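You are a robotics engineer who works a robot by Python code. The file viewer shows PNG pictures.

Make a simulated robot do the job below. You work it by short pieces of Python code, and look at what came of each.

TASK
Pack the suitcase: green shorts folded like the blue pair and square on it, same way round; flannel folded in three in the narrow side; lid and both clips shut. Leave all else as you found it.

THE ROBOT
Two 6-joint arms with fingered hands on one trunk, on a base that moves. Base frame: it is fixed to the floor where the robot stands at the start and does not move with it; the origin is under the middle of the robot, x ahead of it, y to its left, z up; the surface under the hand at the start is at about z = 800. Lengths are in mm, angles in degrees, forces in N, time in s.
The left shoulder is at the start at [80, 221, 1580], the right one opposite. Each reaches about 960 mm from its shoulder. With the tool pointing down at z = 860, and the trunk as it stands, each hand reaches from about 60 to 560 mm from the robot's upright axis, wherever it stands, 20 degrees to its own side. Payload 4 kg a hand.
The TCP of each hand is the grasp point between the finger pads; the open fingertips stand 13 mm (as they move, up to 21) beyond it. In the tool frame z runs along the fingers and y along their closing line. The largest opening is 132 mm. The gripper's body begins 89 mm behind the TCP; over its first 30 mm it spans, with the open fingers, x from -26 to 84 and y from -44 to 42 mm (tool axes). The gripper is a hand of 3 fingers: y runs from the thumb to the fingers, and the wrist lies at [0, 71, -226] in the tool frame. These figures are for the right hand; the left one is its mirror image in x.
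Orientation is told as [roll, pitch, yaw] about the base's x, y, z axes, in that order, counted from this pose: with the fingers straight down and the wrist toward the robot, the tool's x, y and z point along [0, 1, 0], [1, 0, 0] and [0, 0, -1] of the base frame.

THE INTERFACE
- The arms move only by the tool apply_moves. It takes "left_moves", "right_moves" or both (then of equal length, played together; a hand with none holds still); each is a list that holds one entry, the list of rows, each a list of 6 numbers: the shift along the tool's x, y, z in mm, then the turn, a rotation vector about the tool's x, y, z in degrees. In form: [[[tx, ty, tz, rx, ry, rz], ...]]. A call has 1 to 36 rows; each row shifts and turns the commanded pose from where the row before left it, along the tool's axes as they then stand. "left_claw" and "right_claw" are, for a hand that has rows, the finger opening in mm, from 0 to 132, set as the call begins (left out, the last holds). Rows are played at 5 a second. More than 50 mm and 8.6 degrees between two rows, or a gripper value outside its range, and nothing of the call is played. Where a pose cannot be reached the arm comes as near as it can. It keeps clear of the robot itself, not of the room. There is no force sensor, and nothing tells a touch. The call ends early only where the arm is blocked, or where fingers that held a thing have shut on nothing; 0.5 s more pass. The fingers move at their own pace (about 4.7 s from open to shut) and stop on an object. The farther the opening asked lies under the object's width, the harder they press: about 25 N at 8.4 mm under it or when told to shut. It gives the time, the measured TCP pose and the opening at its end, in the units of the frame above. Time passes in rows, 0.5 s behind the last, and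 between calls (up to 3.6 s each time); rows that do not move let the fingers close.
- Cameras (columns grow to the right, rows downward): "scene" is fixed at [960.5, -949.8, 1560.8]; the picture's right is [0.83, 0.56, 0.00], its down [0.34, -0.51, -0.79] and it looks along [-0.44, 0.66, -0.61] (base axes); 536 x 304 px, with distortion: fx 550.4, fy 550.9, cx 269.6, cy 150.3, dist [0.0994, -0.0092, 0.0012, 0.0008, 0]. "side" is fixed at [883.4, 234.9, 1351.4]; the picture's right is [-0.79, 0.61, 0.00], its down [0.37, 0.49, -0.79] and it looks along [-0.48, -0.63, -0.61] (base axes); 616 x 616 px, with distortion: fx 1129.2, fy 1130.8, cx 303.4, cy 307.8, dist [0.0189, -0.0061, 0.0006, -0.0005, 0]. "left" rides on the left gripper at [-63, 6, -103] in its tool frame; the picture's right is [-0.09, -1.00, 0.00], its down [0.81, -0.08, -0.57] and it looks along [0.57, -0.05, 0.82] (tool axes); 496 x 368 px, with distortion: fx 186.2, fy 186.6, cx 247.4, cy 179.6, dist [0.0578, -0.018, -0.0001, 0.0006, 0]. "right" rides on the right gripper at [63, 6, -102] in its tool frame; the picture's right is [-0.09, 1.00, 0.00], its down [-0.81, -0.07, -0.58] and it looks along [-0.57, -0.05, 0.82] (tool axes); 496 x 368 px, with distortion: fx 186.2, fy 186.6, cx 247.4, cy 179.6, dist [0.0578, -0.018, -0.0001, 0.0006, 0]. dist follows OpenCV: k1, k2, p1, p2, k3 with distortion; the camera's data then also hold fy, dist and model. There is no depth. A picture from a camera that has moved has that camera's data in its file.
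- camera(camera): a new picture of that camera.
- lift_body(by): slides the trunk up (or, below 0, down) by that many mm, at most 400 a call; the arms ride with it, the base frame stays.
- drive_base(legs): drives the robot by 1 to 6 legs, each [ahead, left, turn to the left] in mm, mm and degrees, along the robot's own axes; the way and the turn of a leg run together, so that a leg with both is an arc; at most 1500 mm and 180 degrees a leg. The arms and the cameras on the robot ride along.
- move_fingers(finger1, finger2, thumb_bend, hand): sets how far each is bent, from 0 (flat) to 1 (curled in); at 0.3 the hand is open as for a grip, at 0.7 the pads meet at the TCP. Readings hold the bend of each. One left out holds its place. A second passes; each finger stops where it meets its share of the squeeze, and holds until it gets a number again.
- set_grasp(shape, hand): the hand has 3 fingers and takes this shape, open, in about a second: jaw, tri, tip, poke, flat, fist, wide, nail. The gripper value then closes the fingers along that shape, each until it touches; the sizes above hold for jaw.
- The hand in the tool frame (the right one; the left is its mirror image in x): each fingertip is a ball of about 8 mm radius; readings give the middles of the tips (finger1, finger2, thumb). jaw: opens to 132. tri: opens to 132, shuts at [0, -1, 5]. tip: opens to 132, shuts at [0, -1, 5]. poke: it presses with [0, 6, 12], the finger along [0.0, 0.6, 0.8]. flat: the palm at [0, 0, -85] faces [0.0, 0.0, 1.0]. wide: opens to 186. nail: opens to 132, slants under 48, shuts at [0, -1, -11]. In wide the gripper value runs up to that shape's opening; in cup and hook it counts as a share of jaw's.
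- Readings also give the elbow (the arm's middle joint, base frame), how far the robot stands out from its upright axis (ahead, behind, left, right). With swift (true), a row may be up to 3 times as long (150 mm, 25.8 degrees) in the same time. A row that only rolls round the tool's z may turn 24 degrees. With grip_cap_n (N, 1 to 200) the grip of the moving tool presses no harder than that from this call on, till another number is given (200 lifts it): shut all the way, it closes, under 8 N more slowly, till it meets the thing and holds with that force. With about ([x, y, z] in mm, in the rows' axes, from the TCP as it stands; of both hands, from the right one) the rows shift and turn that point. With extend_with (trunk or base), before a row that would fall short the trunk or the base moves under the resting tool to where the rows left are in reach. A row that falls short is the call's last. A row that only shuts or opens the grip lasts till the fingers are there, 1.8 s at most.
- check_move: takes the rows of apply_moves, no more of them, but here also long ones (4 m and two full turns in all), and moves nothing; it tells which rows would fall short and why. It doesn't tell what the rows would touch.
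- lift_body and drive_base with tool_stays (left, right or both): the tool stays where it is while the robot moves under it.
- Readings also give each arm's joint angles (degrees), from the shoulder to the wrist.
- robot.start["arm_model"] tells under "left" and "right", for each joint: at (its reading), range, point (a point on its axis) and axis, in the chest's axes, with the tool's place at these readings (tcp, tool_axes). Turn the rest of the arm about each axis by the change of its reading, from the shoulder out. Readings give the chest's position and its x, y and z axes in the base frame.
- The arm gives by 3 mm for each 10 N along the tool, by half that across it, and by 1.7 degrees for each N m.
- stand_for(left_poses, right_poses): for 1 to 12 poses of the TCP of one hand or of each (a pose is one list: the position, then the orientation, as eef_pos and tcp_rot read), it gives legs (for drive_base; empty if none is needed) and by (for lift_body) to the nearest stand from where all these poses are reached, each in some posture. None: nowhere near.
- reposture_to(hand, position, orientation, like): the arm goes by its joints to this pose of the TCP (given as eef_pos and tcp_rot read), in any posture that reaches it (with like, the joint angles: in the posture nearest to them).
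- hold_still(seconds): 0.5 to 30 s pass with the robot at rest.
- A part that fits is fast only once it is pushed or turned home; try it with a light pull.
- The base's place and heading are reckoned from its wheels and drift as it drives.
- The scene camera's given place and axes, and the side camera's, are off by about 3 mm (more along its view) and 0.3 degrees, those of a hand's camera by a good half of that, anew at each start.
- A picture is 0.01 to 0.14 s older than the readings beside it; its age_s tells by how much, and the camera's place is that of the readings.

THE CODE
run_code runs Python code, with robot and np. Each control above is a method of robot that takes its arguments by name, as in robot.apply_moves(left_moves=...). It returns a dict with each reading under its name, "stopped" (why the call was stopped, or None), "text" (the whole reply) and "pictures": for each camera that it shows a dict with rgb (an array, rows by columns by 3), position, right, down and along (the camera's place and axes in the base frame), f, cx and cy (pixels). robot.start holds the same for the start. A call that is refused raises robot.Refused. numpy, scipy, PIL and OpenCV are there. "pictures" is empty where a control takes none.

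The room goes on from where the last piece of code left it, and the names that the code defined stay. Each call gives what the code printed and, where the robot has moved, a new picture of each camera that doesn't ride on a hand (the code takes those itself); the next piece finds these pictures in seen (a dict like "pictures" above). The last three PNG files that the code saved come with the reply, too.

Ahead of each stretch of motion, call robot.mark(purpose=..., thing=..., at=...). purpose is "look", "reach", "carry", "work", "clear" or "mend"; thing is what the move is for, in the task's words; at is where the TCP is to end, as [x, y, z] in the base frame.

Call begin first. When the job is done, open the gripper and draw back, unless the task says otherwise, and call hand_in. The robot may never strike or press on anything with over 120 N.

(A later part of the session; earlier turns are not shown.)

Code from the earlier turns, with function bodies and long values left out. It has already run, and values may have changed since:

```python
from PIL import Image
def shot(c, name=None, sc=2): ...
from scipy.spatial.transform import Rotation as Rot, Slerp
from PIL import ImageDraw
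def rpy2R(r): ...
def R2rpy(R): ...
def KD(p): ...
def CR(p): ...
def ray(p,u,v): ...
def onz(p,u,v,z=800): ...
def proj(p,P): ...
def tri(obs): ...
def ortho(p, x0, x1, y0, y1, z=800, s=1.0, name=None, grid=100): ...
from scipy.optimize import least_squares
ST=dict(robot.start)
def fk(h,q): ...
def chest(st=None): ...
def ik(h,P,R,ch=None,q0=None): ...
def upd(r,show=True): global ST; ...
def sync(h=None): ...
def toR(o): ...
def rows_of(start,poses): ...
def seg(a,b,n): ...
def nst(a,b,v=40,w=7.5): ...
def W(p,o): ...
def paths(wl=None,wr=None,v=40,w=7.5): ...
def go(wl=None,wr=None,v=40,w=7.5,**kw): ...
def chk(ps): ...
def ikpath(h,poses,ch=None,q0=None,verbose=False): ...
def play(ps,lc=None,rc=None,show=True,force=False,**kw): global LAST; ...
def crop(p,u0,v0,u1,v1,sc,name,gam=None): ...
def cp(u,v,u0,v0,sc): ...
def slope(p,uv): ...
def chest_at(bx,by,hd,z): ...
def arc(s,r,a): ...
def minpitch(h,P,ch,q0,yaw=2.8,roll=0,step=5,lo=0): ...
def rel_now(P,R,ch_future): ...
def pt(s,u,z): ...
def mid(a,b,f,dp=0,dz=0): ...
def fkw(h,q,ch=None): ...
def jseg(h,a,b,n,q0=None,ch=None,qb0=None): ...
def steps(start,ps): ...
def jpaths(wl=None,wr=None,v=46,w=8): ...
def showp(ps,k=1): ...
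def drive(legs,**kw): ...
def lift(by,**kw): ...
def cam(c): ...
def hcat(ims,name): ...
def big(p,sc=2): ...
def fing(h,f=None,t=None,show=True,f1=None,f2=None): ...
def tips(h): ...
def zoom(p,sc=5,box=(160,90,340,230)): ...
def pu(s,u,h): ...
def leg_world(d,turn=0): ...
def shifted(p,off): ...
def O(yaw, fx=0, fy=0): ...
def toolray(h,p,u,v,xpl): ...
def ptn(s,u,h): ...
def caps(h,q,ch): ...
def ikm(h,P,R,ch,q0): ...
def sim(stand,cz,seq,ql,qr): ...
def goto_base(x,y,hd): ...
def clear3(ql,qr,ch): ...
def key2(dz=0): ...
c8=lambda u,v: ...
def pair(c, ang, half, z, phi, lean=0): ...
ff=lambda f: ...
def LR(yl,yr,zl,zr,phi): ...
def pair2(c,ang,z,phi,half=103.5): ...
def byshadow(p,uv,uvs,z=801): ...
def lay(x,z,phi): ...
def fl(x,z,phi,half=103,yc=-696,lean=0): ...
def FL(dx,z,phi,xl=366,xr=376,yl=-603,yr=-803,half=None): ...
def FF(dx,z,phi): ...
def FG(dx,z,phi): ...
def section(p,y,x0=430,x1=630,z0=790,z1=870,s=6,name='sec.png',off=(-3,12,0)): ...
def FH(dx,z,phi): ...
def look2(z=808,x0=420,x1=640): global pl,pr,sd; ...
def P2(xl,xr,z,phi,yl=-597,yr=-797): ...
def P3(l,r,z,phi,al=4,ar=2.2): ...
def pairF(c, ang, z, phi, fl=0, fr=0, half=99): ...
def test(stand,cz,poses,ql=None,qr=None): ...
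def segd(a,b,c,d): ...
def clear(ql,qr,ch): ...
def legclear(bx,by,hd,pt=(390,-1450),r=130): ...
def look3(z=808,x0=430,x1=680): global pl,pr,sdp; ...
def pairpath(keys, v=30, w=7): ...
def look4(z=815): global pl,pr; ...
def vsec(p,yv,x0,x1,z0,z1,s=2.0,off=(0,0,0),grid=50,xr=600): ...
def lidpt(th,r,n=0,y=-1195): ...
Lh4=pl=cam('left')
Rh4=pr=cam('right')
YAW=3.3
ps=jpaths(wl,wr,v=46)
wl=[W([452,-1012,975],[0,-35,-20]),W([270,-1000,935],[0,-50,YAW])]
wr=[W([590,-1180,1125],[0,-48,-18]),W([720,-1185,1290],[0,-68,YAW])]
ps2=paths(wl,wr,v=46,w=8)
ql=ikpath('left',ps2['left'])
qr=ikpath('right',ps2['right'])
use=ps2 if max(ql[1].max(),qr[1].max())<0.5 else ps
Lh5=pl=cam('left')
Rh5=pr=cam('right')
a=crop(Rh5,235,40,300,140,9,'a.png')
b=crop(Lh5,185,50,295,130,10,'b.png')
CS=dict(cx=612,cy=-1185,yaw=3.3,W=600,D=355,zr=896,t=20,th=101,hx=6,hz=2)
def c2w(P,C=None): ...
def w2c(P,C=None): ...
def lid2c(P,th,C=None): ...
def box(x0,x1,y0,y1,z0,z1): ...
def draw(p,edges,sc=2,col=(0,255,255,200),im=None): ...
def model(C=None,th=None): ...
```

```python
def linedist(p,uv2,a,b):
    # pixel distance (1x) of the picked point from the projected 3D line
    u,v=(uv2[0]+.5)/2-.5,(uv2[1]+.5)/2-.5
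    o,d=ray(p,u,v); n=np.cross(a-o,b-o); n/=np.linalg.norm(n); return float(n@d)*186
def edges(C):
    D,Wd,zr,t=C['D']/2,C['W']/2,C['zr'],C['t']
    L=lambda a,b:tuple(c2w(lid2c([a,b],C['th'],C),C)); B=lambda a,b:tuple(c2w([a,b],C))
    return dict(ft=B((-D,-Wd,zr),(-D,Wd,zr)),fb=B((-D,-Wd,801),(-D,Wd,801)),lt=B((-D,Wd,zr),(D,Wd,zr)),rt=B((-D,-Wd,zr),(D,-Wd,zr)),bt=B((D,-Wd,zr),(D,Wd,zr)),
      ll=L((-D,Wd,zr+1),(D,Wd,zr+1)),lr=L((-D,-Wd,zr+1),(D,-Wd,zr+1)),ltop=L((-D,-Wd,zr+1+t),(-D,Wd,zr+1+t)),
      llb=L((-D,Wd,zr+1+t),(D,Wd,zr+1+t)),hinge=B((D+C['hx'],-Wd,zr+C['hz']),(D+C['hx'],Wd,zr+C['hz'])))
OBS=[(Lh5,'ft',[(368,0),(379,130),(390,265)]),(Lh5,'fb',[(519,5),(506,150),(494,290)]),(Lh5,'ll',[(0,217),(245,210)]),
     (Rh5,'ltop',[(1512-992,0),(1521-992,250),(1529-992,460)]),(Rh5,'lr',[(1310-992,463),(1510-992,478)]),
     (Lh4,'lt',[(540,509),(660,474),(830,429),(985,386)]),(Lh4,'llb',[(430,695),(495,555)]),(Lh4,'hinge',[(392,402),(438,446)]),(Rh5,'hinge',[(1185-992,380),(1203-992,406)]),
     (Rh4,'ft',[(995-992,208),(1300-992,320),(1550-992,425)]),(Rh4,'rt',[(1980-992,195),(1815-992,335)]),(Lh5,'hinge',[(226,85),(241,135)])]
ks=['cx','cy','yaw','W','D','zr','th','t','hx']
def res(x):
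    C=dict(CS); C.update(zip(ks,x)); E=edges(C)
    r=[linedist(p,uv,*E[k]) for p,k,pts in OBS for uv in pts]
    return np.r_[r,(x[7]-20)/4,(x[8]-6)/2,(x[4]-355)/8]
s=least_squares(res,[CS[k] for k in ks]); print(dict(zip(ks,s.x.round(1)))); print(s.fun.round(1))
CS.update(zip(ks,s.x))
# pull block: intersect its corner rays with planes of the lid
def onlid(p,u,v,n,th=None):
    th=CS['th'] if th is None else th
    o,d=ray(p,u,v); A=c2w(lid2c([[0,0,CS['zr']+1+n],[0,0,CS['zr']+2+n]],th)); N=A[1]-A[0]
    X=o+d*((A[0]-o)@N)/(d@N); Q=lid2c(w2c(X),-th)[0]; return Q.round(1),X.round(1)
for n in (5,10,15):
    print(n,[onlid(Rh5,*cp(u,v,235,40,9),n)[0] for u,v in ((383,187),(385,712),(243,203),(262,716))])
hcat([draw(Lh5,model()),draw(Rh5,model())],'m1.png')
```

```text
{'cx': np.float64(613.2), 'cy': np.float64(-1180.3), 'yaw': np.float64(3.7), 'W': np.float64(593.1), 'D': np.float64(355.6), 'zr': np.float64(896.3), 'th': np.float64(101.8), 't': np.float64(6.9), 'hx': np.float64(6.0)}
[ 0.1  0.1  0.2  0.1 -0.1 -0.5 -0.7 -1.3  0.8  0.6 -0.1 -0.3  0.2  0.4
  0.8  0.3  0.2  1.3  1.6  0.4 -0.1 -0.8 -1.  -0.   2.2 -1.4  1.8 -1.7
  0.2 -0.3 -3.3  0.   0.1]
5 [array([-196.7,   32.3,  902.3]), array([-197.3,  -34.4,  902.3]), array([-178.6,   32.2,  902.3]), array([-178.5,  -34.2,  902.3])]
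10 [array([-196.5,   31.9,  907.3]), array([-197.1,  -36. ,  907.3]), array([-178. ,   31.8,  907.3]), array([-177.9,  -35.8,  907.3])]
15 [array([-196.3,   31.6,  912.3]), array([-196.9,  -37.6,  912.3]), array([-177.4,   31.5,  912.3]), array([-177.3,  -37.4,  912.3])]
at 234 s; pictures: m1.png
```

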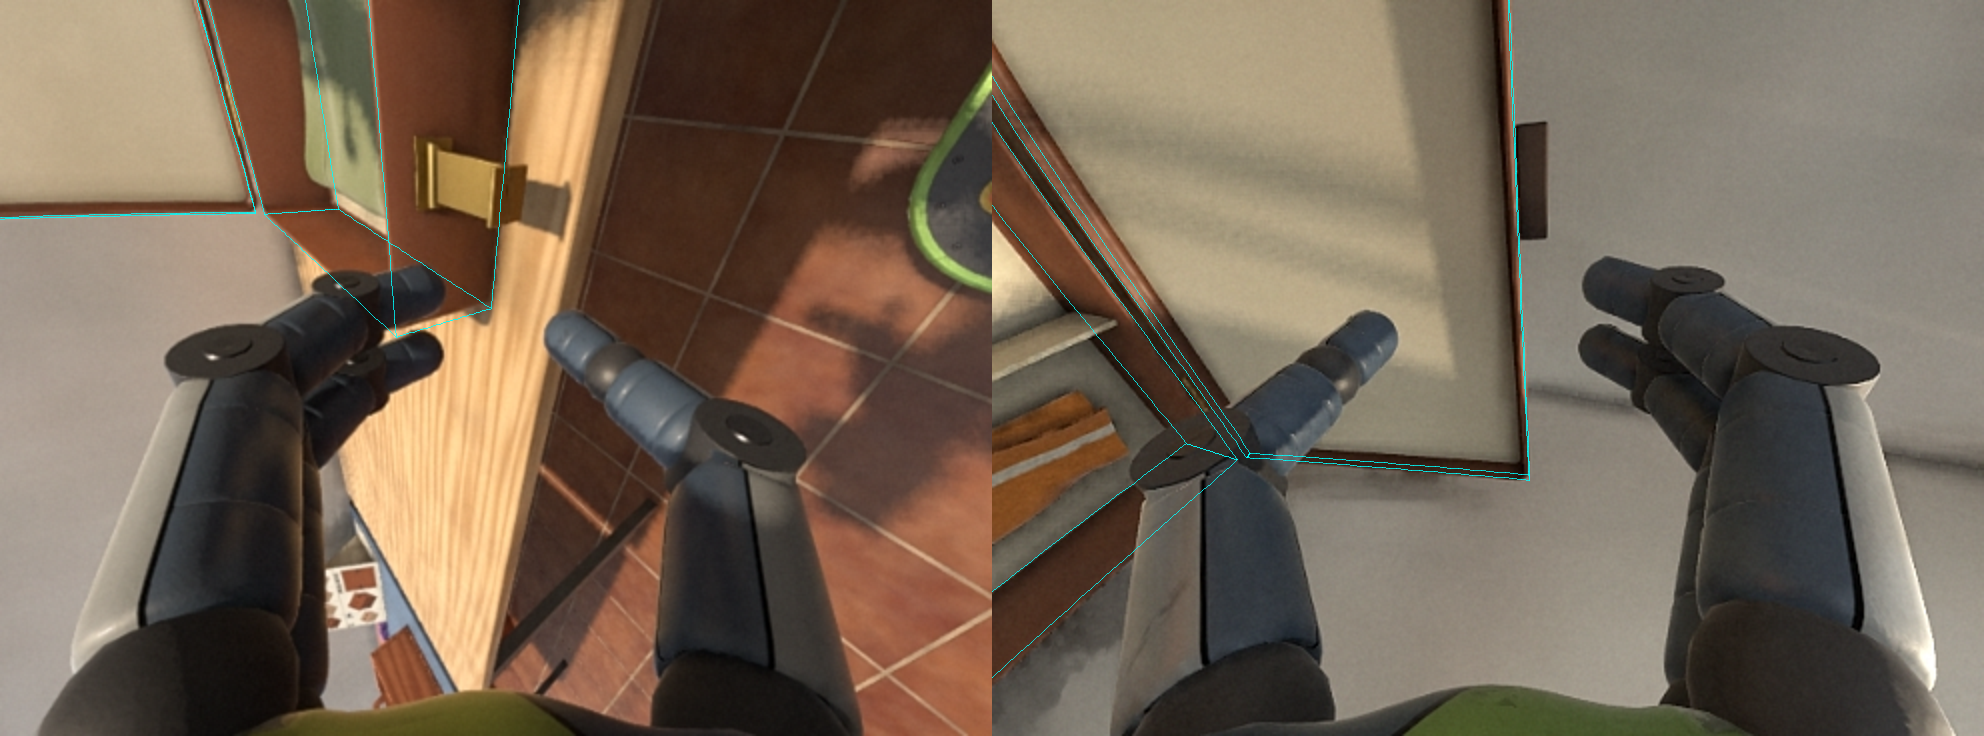

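```python
OBS[6]=(Lh4,'ll',[(430,695),(495,555)])
CS['t']=20
s=least_squares(res,[CS[k] for k in ks]); CS.update(zip(ks,s.x)); print({k:round(float(v),1) for k,v in CS.items()}); print(s.fun.round(1))
for n in (5,10,15):
    print(n,[onlid(Rh5,*cp(u,v,235,40,9),n)[0] for u,v in ((383,187),(385,712),(243,203),(262,716))])
def lidP(th,out,n,b=0):
    return c2w(lid2c([-CS['D']/2-out,b,CS['zr']+1+n],th))[0]
def Rf(phi,flip=False,yaw=None):
    R=rpy2R([0,-phi,CS['yaw'] if yaw is None else yaw])
    return R@Rot.from_euler('z',180,degrees=True).as_matrix() if flip else R
def sols(h,P,R):
    out=[]
    for q4 in(-120,0,120):
      for q5 in(-60,60):
        for q6 in(-150,0,150):
            q,e=ik(h,P,R,None,[-15,15,0,90,q4,q5,q6])
            if e<.5 and not any(np.abs(q-o).max()<2 for o in out): out.append(q)
    return [np.round(o).astype(int).tolist() for o in out]
for h in ('right','left'):
  for th,phi in ((102,0),(102,15),(80,15),(60,30),(40,40),(20,50),(0,60),(0,80)):
    P=lidP(th,14,12); print(h,th,phi,P.round(),sols(h,P,Rf(phi,True)))
```

```text
{'cx': 612.8, 'cy': -1180.2, 'yaw': 3.4, 'W': 591.8, 'D': 355.0, 'zr': 896.2, 't': 20.2, 'th': 102.3, 'hx': 6.0, 'hz': 2.0}
[ 0.1  0.   0.  -0.  -0.4 -1.  -0.  -0.8  0.2  0.2 -0.2  0.1  0.1 -0.2
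  0.3 -0.   0.   0.3  0.4  0.5 -0.1 -0.3 -0.4 -0.6  2.  -1.   1.8 -1.5
  0.2 -0.3  0.1  0.   0. ]
5 [array([-197.2,   33.3,  902.2]), array([-197.9,  -33.9,  902.2]), array([-178.9,   33.2,  902.2]), array([-178.9,  -33.7,  902.2])]
10 [array([-197. ,   33. ,  907.2]), array([-197.7,  -35.5,  907.2]), array([-178.4,   32.8,  907.2]), array([-178.3,  -35.3,  907.2])]
15 [array([-196.8,   32.7,  912.2]), array([-197.5,  -37.1,  912.2]), array([-177.8,   32.5,  912.2]), array([-177.8,  -36.9,  912.2])]
right 102 0 [  885. -1164.  1263.] []
right 102 15 [  885. -1164.  1263.] [[-16, 56, 0, 50, -15, -53, -162]]
right 80 15 [  742. -1173.  1269.] [[-19, 33, 0, 94, -15, -74, -165]]
right 60 30 [  618. -1180.  1228.] [[-28, 6, 0, 120, -28, -62, -156], [-28, 6, 0, 120, 152, 62, 24]]
right 40 40 [  516. -1186.  1148.] [[-40, -17, 0, 123, -58, -47, -124], [-40, -17, 0, 123, 122, 47, 56]]
right 20 50 [  448. -1190.  1037.] [[-56, -25, 0, 104, -97, -55, -77], [-56, -25, 0, 104, 83, 55, 103]]
right 0 60 [  422. -1192.   909.] [[-65, -13, 0, 63, -115, -78, -45], [-65, -13, 0, 63, 65, 78, 135]]
right 0 80 [  422. -1192.   909.] []
left 102 0 [  885. -1164.  1263.] []
left 102 15 [  885. -1164.  1263.] [[-22, 64, 0, 34, -26, -48, -149], [-22, 64, 0, 34, 154, 48, 31]]
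left 80 15 [  742. -1173.  1269.] [[-28, 38, 0, 85, -24, -73, -155], [-28, 38, 0, 85, 156, 73, 25]]
left 60 30 [  618. -1180.  1228.] [[-39, 13, 0, 111, -41, -66, -145], [-39, 13, 0, 111, 139, 66, 35]]
left 40 40 [  516. -1186.  1148.] [[-53, -6, 0, 113, -67, -60, -117], [-53, -6, 0, 113, 113, 60, 63]]
left 20 50 [  448. -1190.  1037.] [[-67, -12, 0, 94, -93, -68, -82], [-67, -12, 0, 94, 87, 68, 98]]
left 0 60 [  422. -1192.   909.] [[-74, 1, 0, 49, -107, -85, -48], [-74, 1, 0, 49, 73, 85, 132]]
left 0 80 [  422. -1192.   909.] []
at 234 s; pictures: none, as the robot has not moved
```

```python
def intool(p,h,u2,v2,x):
    P,R=np.array(ST[h+'_eef_pos']),rpy2R(ST[h+'_tcp_rot'])
    o,d=ray(p,(u2+.5)/2-.5,(v2+.5)/2-.5); o=R.T@(o-P); d=R.T@d; return (o+d*(x-o[0])/d[0]).round(1)
print('thumb tip',intool(Rh5,'right',1371-992,337,0),'joint',intool(Rh5,'right',1332-992,372,3),'knuckle',intool(Rh5,'right',1197-992,437,10))
print('finger tip',intool(Rh5,'right',1610-992,283,12),'joint',intool(Rh5,'right',1690-992,279,21),'knuckle',intool(Rh5,'right',1812-992,351,23))
print(ST['right_fingertips'],ST['right_bend'])
print('L thumb tip',intool(Lh5,'left',572,337,0),'joint',intool(Lh5,'left',613,370,-3),'knuckle',intool(Lh5,'left',748,435,-10))
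print('L finger tip',intool(Lh5,'left',416,290,-12),'joint',intool(Lh5,'left',345,286,-21),'knuckle',intool(Lh5,'left',226,351,-23))
print(ST['left_fingertips'],ST['left_bend'])
for th in (102.3,95,88,80,70,60,50,40,30,20,10,4):
    P=lidP(th,-18,10); print(th,P.round(),minpitch('right',P,chest(),ST['right_joint angles'],yaw=3.4,step=2,lo=-20))
```

```text
thumb tip [  0.  -38.4   5.5] joint [  3.  -42.7 -17.5] knuckle [ 10.  -58.  -46.9]
finger tip [12.  39.8  5.7] joint [ 21.   52.2 -15.5] knuckle [ 23.   55.7 -50.4]
[[12.0, 35.8, 5.4], [-11.8, 38.1, 4.8], [0.4, -38.4, 4.4]] [0.52, 0.52, 0.52]
L thumb tip [  0.  -25.1   4. ] joint [ -3.  -32.6 -17.6] knuckle [-10.  -51.1 -47.1]
L finger tip [-12.   26.5   4.4] joint [-21.   40.2 -15.9] knuckle [-23.   48.7 -49.2]
[[-11.3, 23.9, 4.9], [12.2, 24.5, 5.8], [-0.1, -24.1, 4.2]] [0.6, 0.6, 0.61]
102.3 [  878. -1164.  1231.] -38
95 [  835. -1167.  1239.] -26
88 [  793. -1169.  1241.] -44
80 [  745. -1172.  1238.] -50
70 [  687. -1176.  1224.] -54
60 [  633. -1179.  1200.] -54
50 [  583. -1182.  1167.] -50
40 [  539. -1185.  1126.] -46
30 [  504. -1187.  1077.] -38
20 [  477. -1188.  1024.] -30
10 [  460. -1189.   967.] -20
4 [  455. -1190.   931.] -20
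at 234 s; pictures: none, as the robot has not moved
```

```python
def links(w):
    a=w/2+8.5; k=(w-32)/27
    return [((a,4.7),(36+11*k,-16.5),8.3),((36+11*k,-16.5),(50+7*k,-48),10.5),((50+7*k,-48),(28,-90),12)]
def hand2d(p,phi,w):
    f=np.radians(phi); ty=np.array([np.cos(f),np.sin(f)]); tz=np.array([np.sin(f),-np.cos(f)])
    T=lambda q,s:np.array(p)+s*q[0]*ty+q[1]*tz
    return {n:[(T(a,s),T(b,s),r) for a,b,r in links(w)] for n,s in (('f',1),('t',-1))}
Hh=np.array([CS['D']/2+CS['hx'],CS['zr']+CS['hz']])
def l2(th,out,n):
    P=lid2c([-CS['D']/2-out,0,CS['zr']+1+n],th)[0]; return np.array([P[0],P[2]])
def rects(tab): return [(-355,0,14,20.2),(-8,0,0,20.2),(0,19.5,tab[0],tab[1])]
def gap(caps_,th,tab):
    t=np.radians(th); u=np.array([-np.cos(t),np.sin(t)]); nn=np.array([np.sin(t),np.cos(t)]); O_=l2(th,0,0); best=1e9
    for a,b,r in caps_:
        P=a+(b-a)*np.linspace(0,1,16)[:,None]; o=(P-O_)@u; n=(P-O_)@nn
        for o0,o1,n0,n1 in rects(tab):
            best=min(best,np.hypot(np.maximum(np.maximum(o0-o,o-o1),0),np.maximum(np.maximum(n0-n,n-n1),0)).min()-r)
    return best
def cage(p,phi,w,th0,tab):
    H=hand2d(p,phi,w); al=H['f']+H['t']
    if gap(al,th0,tab)<0: return ('hit',round(gap(H['f'],th0,tab),1),round(gap(H['t'],th0,tab),1))
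    lo=hi=th0
    while lo>th0-25 and gap(al,lo-.1,tab)>0: lo-=.1
    while hi<th0+25 and gap(al,hi+.1,tab)>0: hi+=.1
    return round(lo,1),round(hi,1)
def casegap(p,phi,w):
    H=hand2d(p,phi,w); best=1e9
    for a,b,r in H['f']+H['t']:
        P=a+(b-a)*np.linspace(0,1,16)[:,None]
        best=min(best,np.hypot(np.maximum(np.maximum(-CS['D']/2-P[:,0],P[:,0]+CS['D']/2-8),0),np.maximum(P[:,1]-CS['zr'],0)).min()-r)
    return round(best,1)
def show2d(items,tab,name='cage.png',s=2.2):
    ims=[]
    for p,phi,w,th in items:
        im=Image.new('RGB',(440,440),'white'); d=ImageDraw.Draw(im); X=lambda q:tuple(((np.array(q)-p)*[1,-1]*s+[260,220]).tolist())
        for o0,o1,n0,n1 in rects(tab): d.polygon([X(l2(th,*q)) for q in((o0,n0),(o1,n0),(o1,n1),(o0,n1))],fill='brown')
        d.polygon([X(q) for q in((-CS['D']/2,801),(-CS['D']/2+8,801),(-CS['D']/2+8,CS['zr']),(-CS['D']/2,CS['zr']))],fill='gray')
        H=hand2d(p,phi,w)
        for a,b,r in H['f']+H['t']:
            for t in np.linspace(0,1,25):
                c=np.array(X(a+(b-a)*t)); d.ellipse([*(c-r*s),*(c+r*s)],fill=(60,80,140))
        d.text((4,4),f'th {th} phi {phi} w {w}',fill='black'); ims.append(im)
    n=4; o=Image.new('RGB',(440*n,440*((len(ims)+n-1)//n)),'white')
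    for i,im in enumerate(ims): o.paste(im,(440*(i%n),440*(i//n)))
    o.save(name)
plan=[(102.3,-26,14,48,59),(92,-26,14,50,50),(80,-24,14,55,42),(60,-20,12,58,42),(40,-20,12,58,42),(20,-18,12,58,42),(10,-12,10,60,42),(5,-4,10,62,42)]
for tab in((5,15),(12,20),(0,8)):
    print(tab,[(th,cage(l2(th,o,n),phi,w,th,tab)) for th,o,n,phi,w in plan])
print([casegap(l2(th,o,n),phi,w) for th,o,n,phi,w in plan[-3:]])
show2d([(l2(th,o,n),phi,w,th) for th,o,n,phi,w in plan],(5,15))
```

```text
(5, 15) [(102.3, ('hit', np.float64(-2.3), np.float64(6.4))), (92, ('hit', np.float64(-0.4), np.float64(8.6))), (80, (78.4, 80.4)), (60, (56.9, 61.8)), (40, (36.9, 42.2)), (20, (18.2, 21.9)), (10, (8.3, 11.3)), (5, (3.2, 6.1))]
(12, 20) [(102.3, ('hit', np.float64(-5.9), np.float64(6.4))), (92, ('hit', np.float64(-4.6), np.float64(8.6))), (80, ('hit', np.float64(-2.1), np.float64(9.2))), (60, (56.9, 61.2)), (40, (36.9, 42.2)), (20, (18.2, 21.9)), (10, (8.3, 11.3)), (5, (3.2, 6.1))]
(0, 8) [(102.3, (101.1, 102.9)), (92, (90.4, 93.0)), (80, (78.4, 81.1)), (60, (56.9, 61.8)), (40, (36.9, 42.2)), (20, (18.2, 21.9)), (10, (8.3, 11.3)), (5, (3.4, 6.1))]
[np.float64(93.9), np.float64(35.3), np.float64(6.0)]
at 234 s; pictures: cage.png
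```

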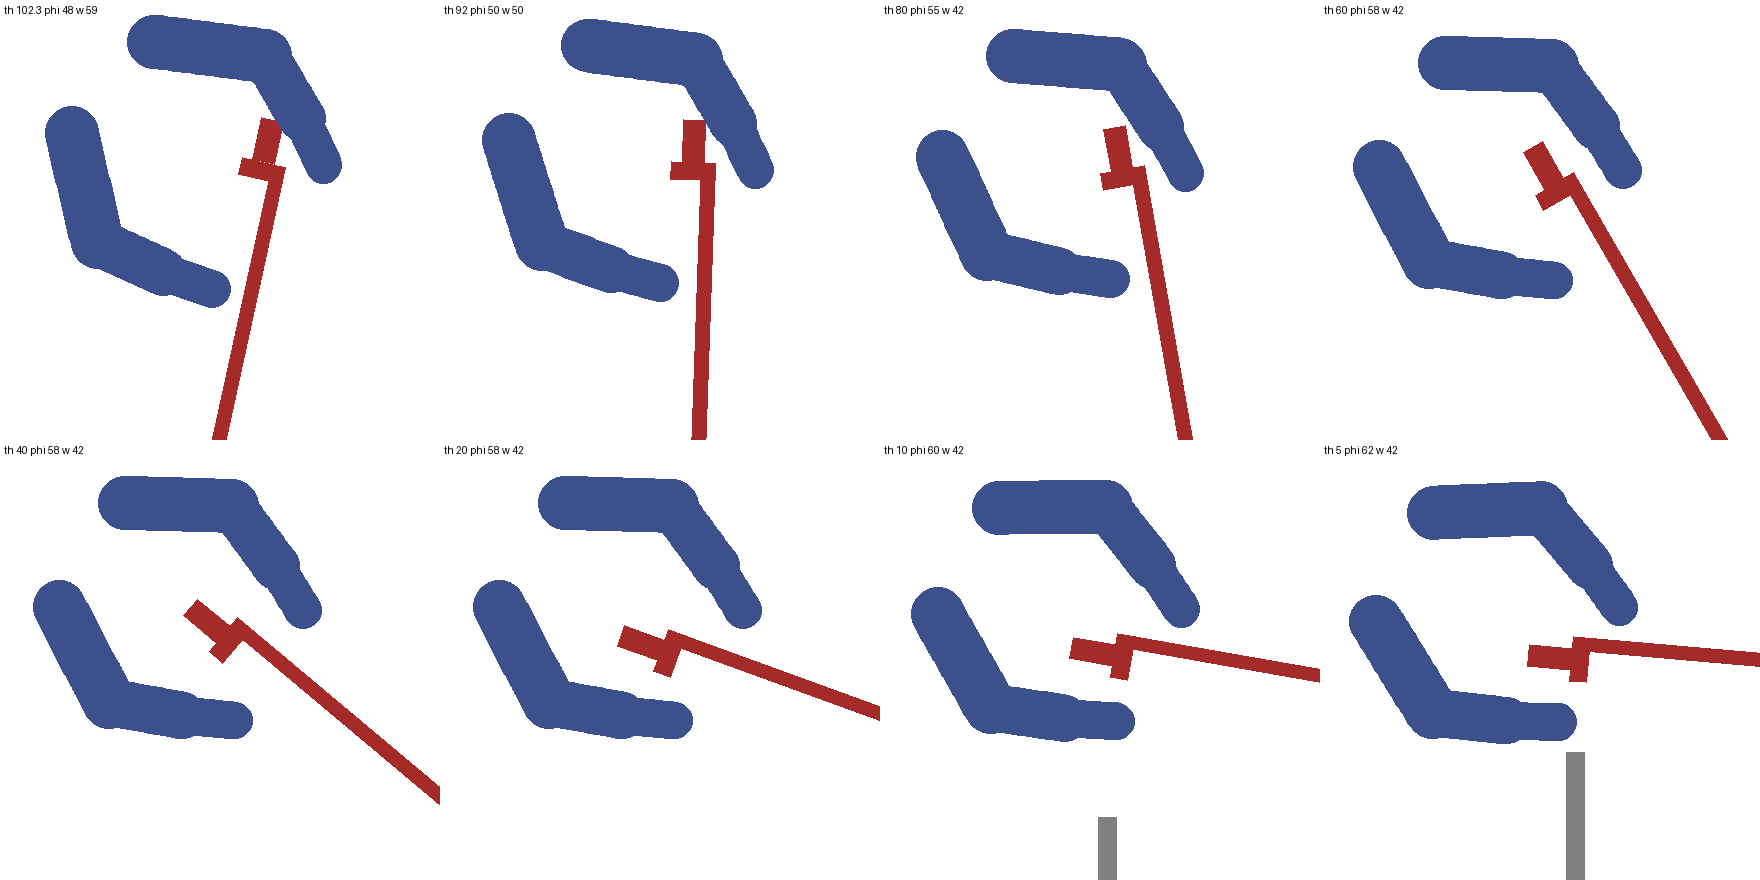

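```python
def LP(th,out,n,phi,b=-1): return (lidP(th,out,n,b),Rf(phi))
for out in (-22,-18,-14,-10):
  for w in (46,52,59):
    best=max((min(min(gap(hand2d(l2(102.3,out,n),46,w)[k],102.3,tab) for k in 'ft') for tab in((5,15),(12,20))),n) for n in np.arange(6,26,1.))
    print(out,w,np.round(best,1),end=' | ')
  print()
pre=LP(102.3,6,-30,52)
print(pre[0].round(),[round(gap(hand2d(l2(102.3,6,n),50,52)[k],102.3,(5,20)),1) for n in(-30,-15,0,10,16) for k in 'ft'])
ps=jpaths(None,[pre],v=40)
q,e=ikpath('right',ps['right']); print(q[:,5].round(),e.max()); print(np.array([p for p,_ in ps['right']]).round())
```

```text
-22 46 [-2.6 20. ] | -22 52 [-0.4 20. ] | -22 59 [ 1.7 20. ] | 
-18 46 [-0.9 19. ] | -18 52 [ 0.8 19. ] | -18 59 [ 3.6 18. ] | 
-14 46 [ 1.2 17. ] | -14 52 [ 3.1 16. ] | -14 59 [ 5.7 16. ] | 
-10 46 [ 2.3 16. ] | -10 52 [ 4.5 15. ] | -10 59 [ 6.7 15. ] | 
[  844. -1167.  1263.] [np.float64(12.7), np.float64(37.6), np.float64(6.6), np.float64(24.5), np.float64(6.6), np.float64(13.9), np.float64(9.7), np.float64(7.6), np.float64(13.7), np.float64(1.6)]
[-103. -103. -103. -103.] 2.5127826676512945e-09
[[  757. -1176.  1278.]
 [  791. -1170.  1270.]
 [  820. -1167.  1265.]
 [  844. -1167.  1263.]]
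at 234 s; pictures: none, as the robot has not moved
```

```python
pre=LP(102.3,8,-30,52)
play(jpaths(None,[pre],v=36))
Rh6=pr=cam('right')
def tabedges(th,a,b):
    D=CS['D']/2; return [tuple(c2w(lid2c(e,th))) for e in box(-D-19.5,-D,-34,33,CS['zr']+1+a,CS['zr']+1+b)]
big(pr,3).save('r.png')
draw(pr,model()+tabedges(CS['th'],5,15),sc=3).save('m1.png')
```

```text
TEXT ["right joints allow a turn about the tool's z of: [150.0, -180.0]"]
t 235.6 stopped None base [30.7, -1162.9, 2.3] chest [35.8, -1161.4, 1584.1]
  left [268.7, -1000.1, 935.2] [0.1, -50.1, 3.4] w 31.7 q [-65.6, -43.5, 0.0, 113.7, -10.2, -66.6, 70.5] dcmd [-1.3 -0.1  0.2]
  right [842.2, -1167.1, 1266.8] [0.2, -52.1, 3.0] w 59.3 q [-16.9, 45.3, 0.0, 70.5, -3.3, -104.0, 15.0] dcmd [-2.1  0.3  1.5]
at 236 s; pictures: scene, side, r.png, m1.png
```

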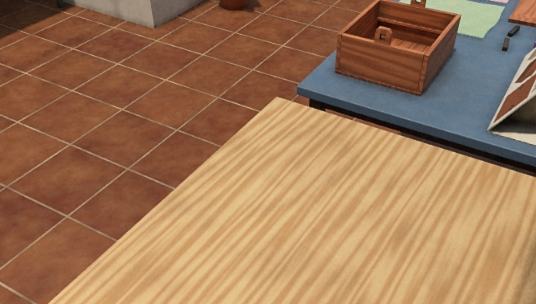

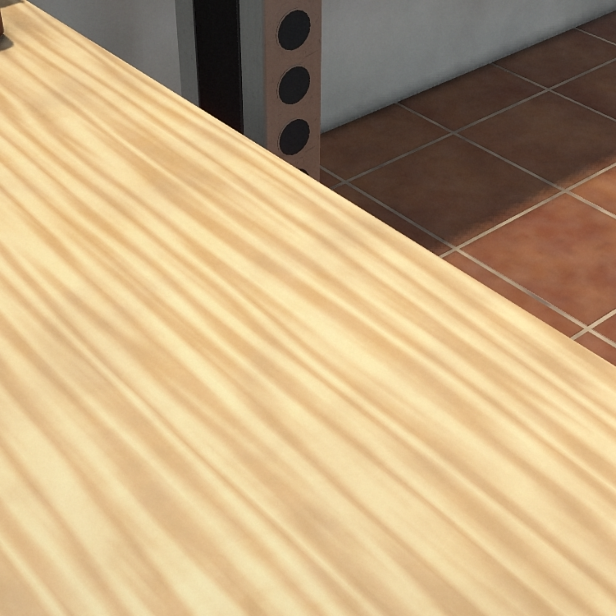

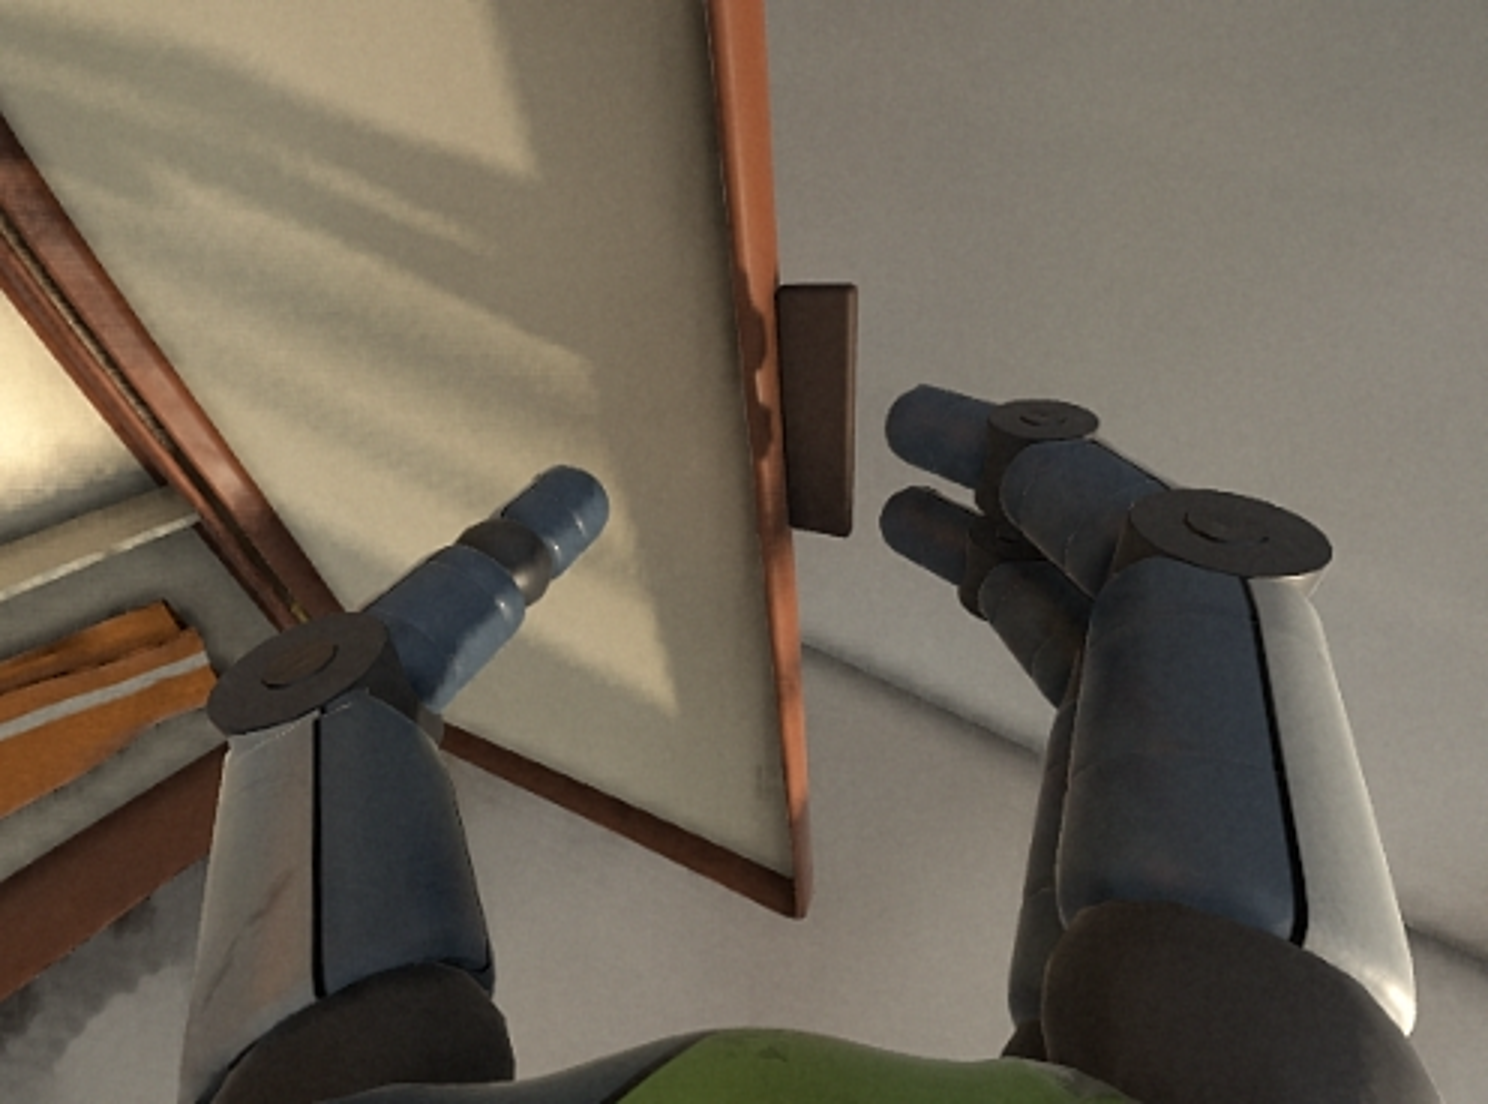

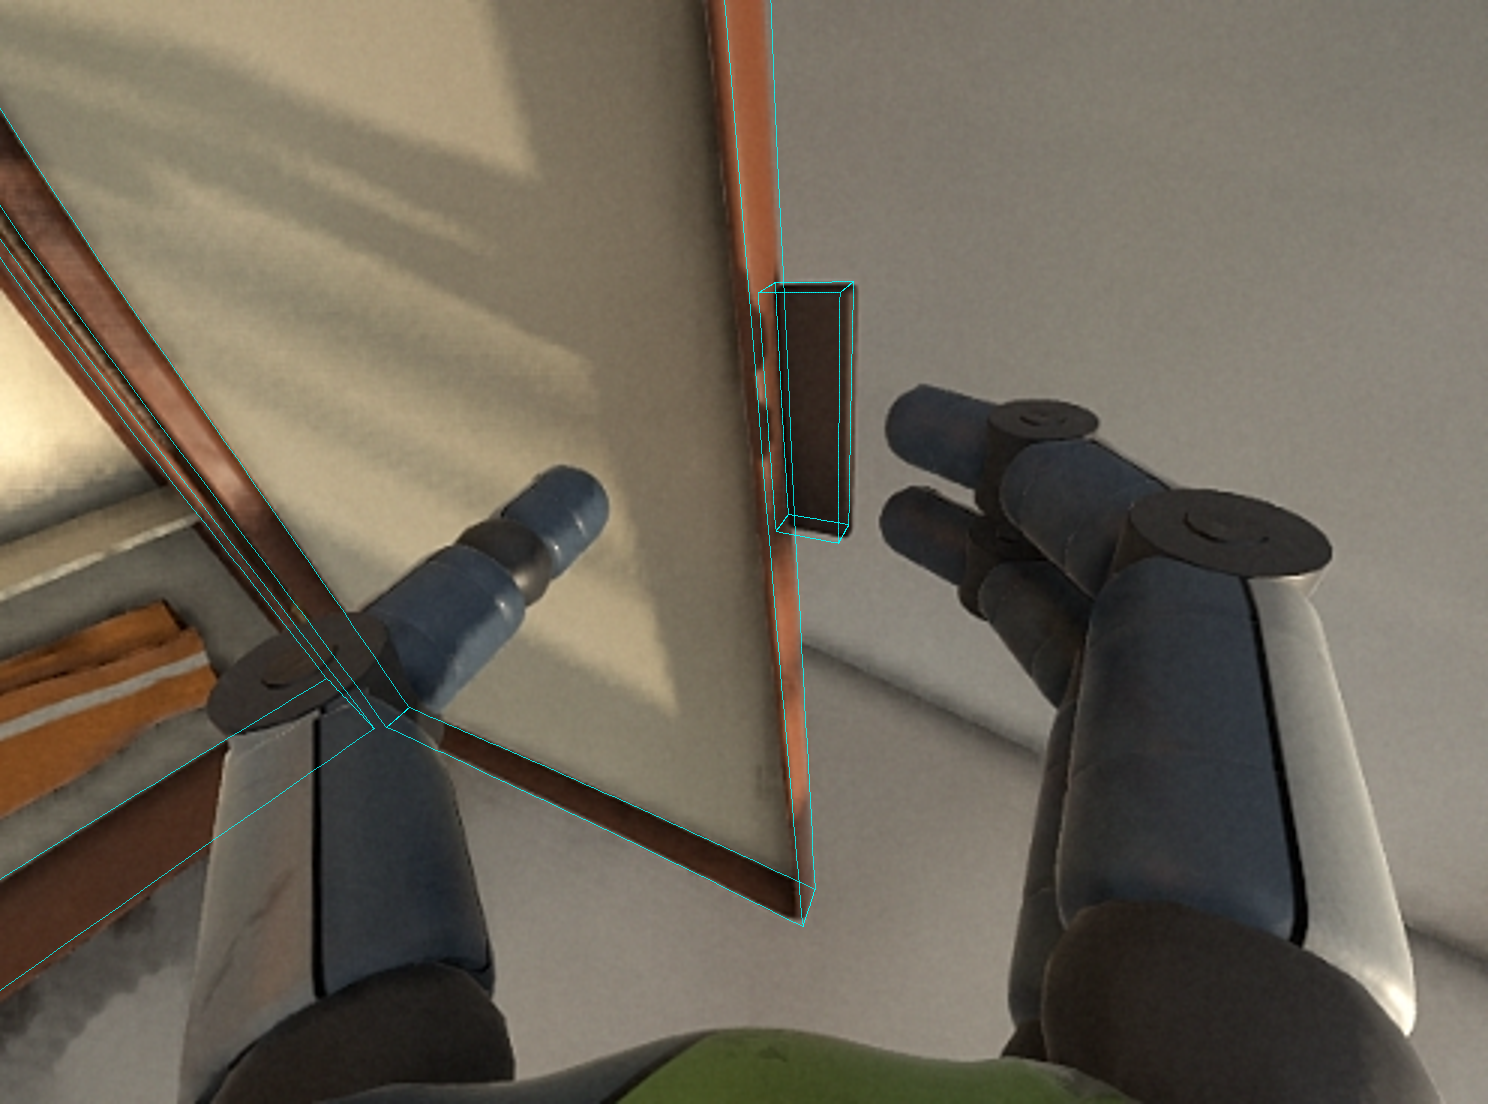

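```python
TAB=(14,20.2)
def rects(tab): return [(-355,0,15.5,20.2),(-6,0,0,20.2),(0,18.5,tab[0],tab[1])]
print([(o,n,phi,[round(float(gap(hand2d(l2(102.3,o,n),phi,59)[k],102.3,TAB)),1) for k in 'ft']) for o,n,phi in((8,-30,52),(9,-10,49),(8,6,47),(2,14,46),(-12,17,46),(-16,18,46))])
arc=[(102.3,-16,18,46),(95,-18,16,48),(88,-20,15,51),(80,-22,14,54),(70,-22,13,57),(60,-20,12,58),(50,-20,12,57),(40,-18,12,57),(30,-16,12,57),(20,-12,12,58),(12,-4,12,60),(8,4,12,62)]
for w in (59,50,44):
    print(w,[(th,cage(l2(th,o,n),phi,w,th,TAB)) for th,o,n,phi in arc])
ps={'right':[LP(*a) for a in arc]}
q,e=ikpath('right',ps['right']); print(q.round(),e.max())
show2d([(l2(th,o,n),phi,50,th) for th,o,n,phi in arc],TAB)
```

```text
[(8, -30, 52, [23.5, 39.5]), (9, -10, 49, [13.3, 23.4]), (8, 6, 47, [13.5, 14.8]), (2, 14, 46, [13.9, 9.2]), (-12, 17, 46, [8.3, 6.2]), (-16, 18, 46, [6.0, 5.2])]
59 [(102.3, (101.4, 103.6)), (95, (93.1, 96.2)), (88, (85.5, 88.9)), (80, (76.9, 80.9)), (70, (66.1, 71.4)), (60, (55.3, 62.2)), (50, (44.8, 53.2)), (40, (35.8, 43.6)), (30, (26.5, 33.5)), (20, (17.1, 23.3)), (12, (9.2, 15.0)), (8, (3.3, 10.8))]
50 [(102.3, (101.8, 102.9)), (95, (93.7, 95.3)), (88, (86.1, 88.2)), (80, (77.5, 80.4)), (70, (66.8, 70.9)), (60, (56.0, 61.7)), (50, (45.5, 52.7)), (40, (36.4, 42.8)), (30, (27.2, 32.8)), (20, (17.8, 22.5)), (12, (9.9, 14.3)), (8, (3.9, 10.1))]
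44 [(102.3, ('hit', np.float64(-0.1), np.float64(1.2))), (95, ('hit', np.float64(-1.0), np.float64(5.8))), (88, ('hit', np.float64(-0.9), np.float64(8.7))), (80, (77.9, 80)), (70, (67.2, 70.5)), (60, (56.5, 61.3)), (50, (46.0, 52.3)), (40, (36.8, 42.3)), (30, (27.6, 32.3)), (20, (18.2, 22.0)), (12, (10.4, 13.8)), (8, (4.4, 9.7))]
[[ -15.   59.    0.   40.   -1.  -93.   14.]
 [ -16.   47.    0.   64.   -2. -103.   15.]
 [ -18.   38.    0.   79.   -3. -107.   15.]
 [ -20.   29.    0.   93.   -4. -108.   17.]
 [ -22.   19.    0.  105.   -6. -108.   18.]
 [ -25.   10.    0.  114.   -7. -107.   21.]
 [ -28.    2.    0.  118.   -8. -105.   24.]
 [ -32.   -6.    0.  120.   -9.  -99.   28.]
 [ -36.  -13.    0.  118.   -9.  -91.   33.]
 [ -40.  -18.    0.  113.  -11.  -81.   39.]
 [ -44.  -20.    0.  106.  -14.  -72.   46.]
 [ -47.  -21.    0.  102.  -17.  -66.   51.]] 8.52260583931628e-09
at 236 s; pictures: cage.png
```

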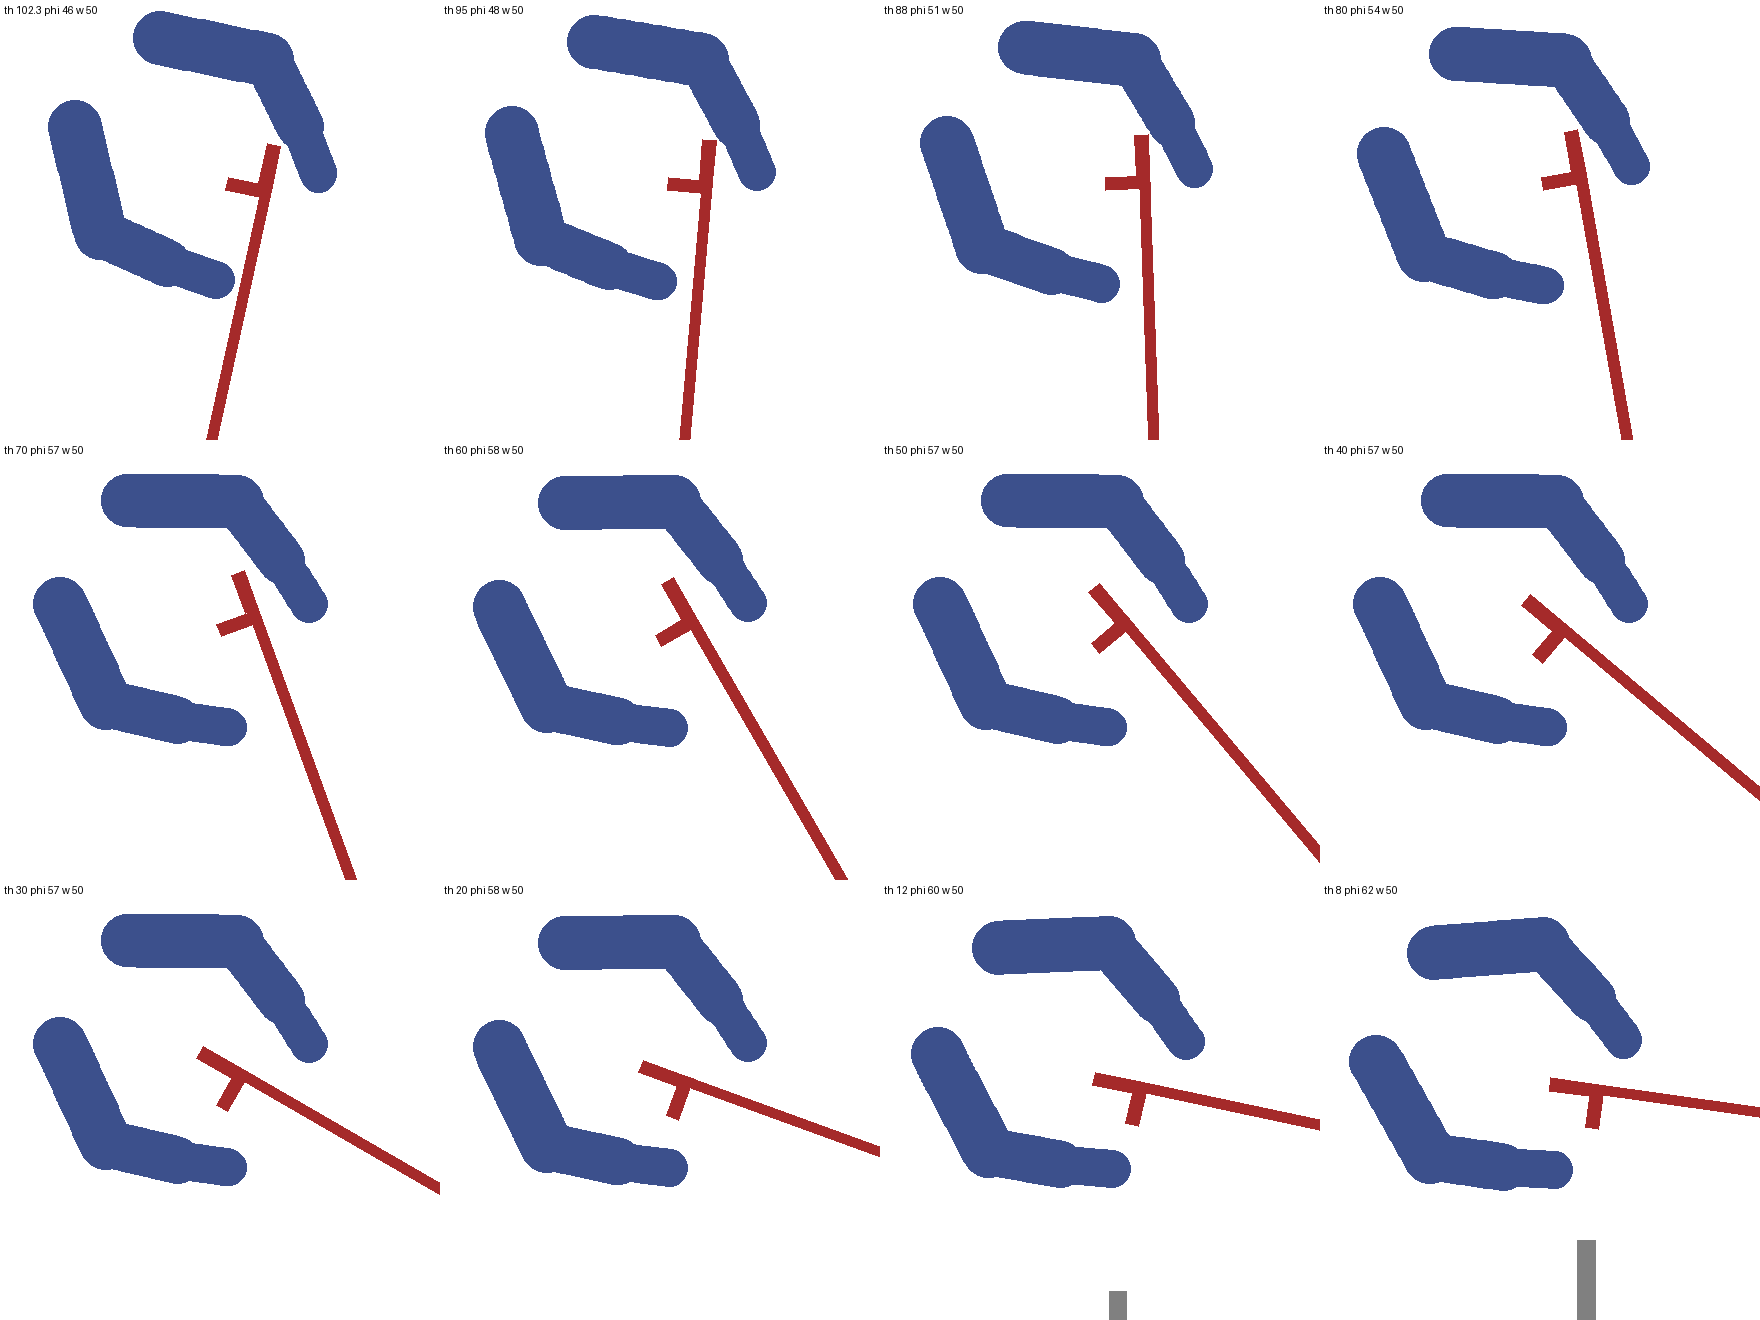

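```python
BI=np.array([2.0,-0.3,-1.5])
def LB(*a,**k): p,R=LP(*a,**k); return (p+BI,R)
robot.mark(purpose='reach',thing='lid',at=lidP(102.3,-15,17).round().tolist())
wp=[LB(102.3,9,-10,49),LB(102.3,8,6,47),LB(102.3,1,14,46),LB(102.3,-15,17,46)]
play(paths(None,wp,v=[22,16,11,9]))
Rh7=pr=cam('right'); tips('right')
draw(pr,model()+tabedges(CS['th'],14,20),sc=3).save('m1.png')
```

```text
TEXT ["right joints allow a turn about the tool's z of: [150.0, -180.0]"]
t 238.4 stopped None base [30.8, -1162.9, 2.3] chest [36.5, -1161.2, 1584.1]
  left [269.1, -1000.0, 935.1] [0.0, -50.1, 3.4] w 31.7 q [-65.6, -43.5, 0.0, 113.7, -10.2, -66.6, 70.4] dcmd [-0.9  0.   0.1]
  right [885.2, -1165.7, 1232.8] [0.0, -45.9, 3.5] w 59.3 q [-15.3, 57.4, 0.0, 43.6, -1.4, -95.1, 14.0] dcmd [-2.1 -0.4  1.5]
right t 238.4 bend [0.52, 0.52, 0.52] w 59.3 tool [[12.0, 35.8, 5.4], [-11.8, 38.1, 4.8], [0.4, -38.4, 4.4]] world [[913.2, -1152.0, 1254.8], [915.8, -1175.6, 1256.8], [861.7, -1166.7, 1202.2]] dcmd [-2.1 -0.4  1.5]
at 238 s; pictures: scene, side, m1.png
```

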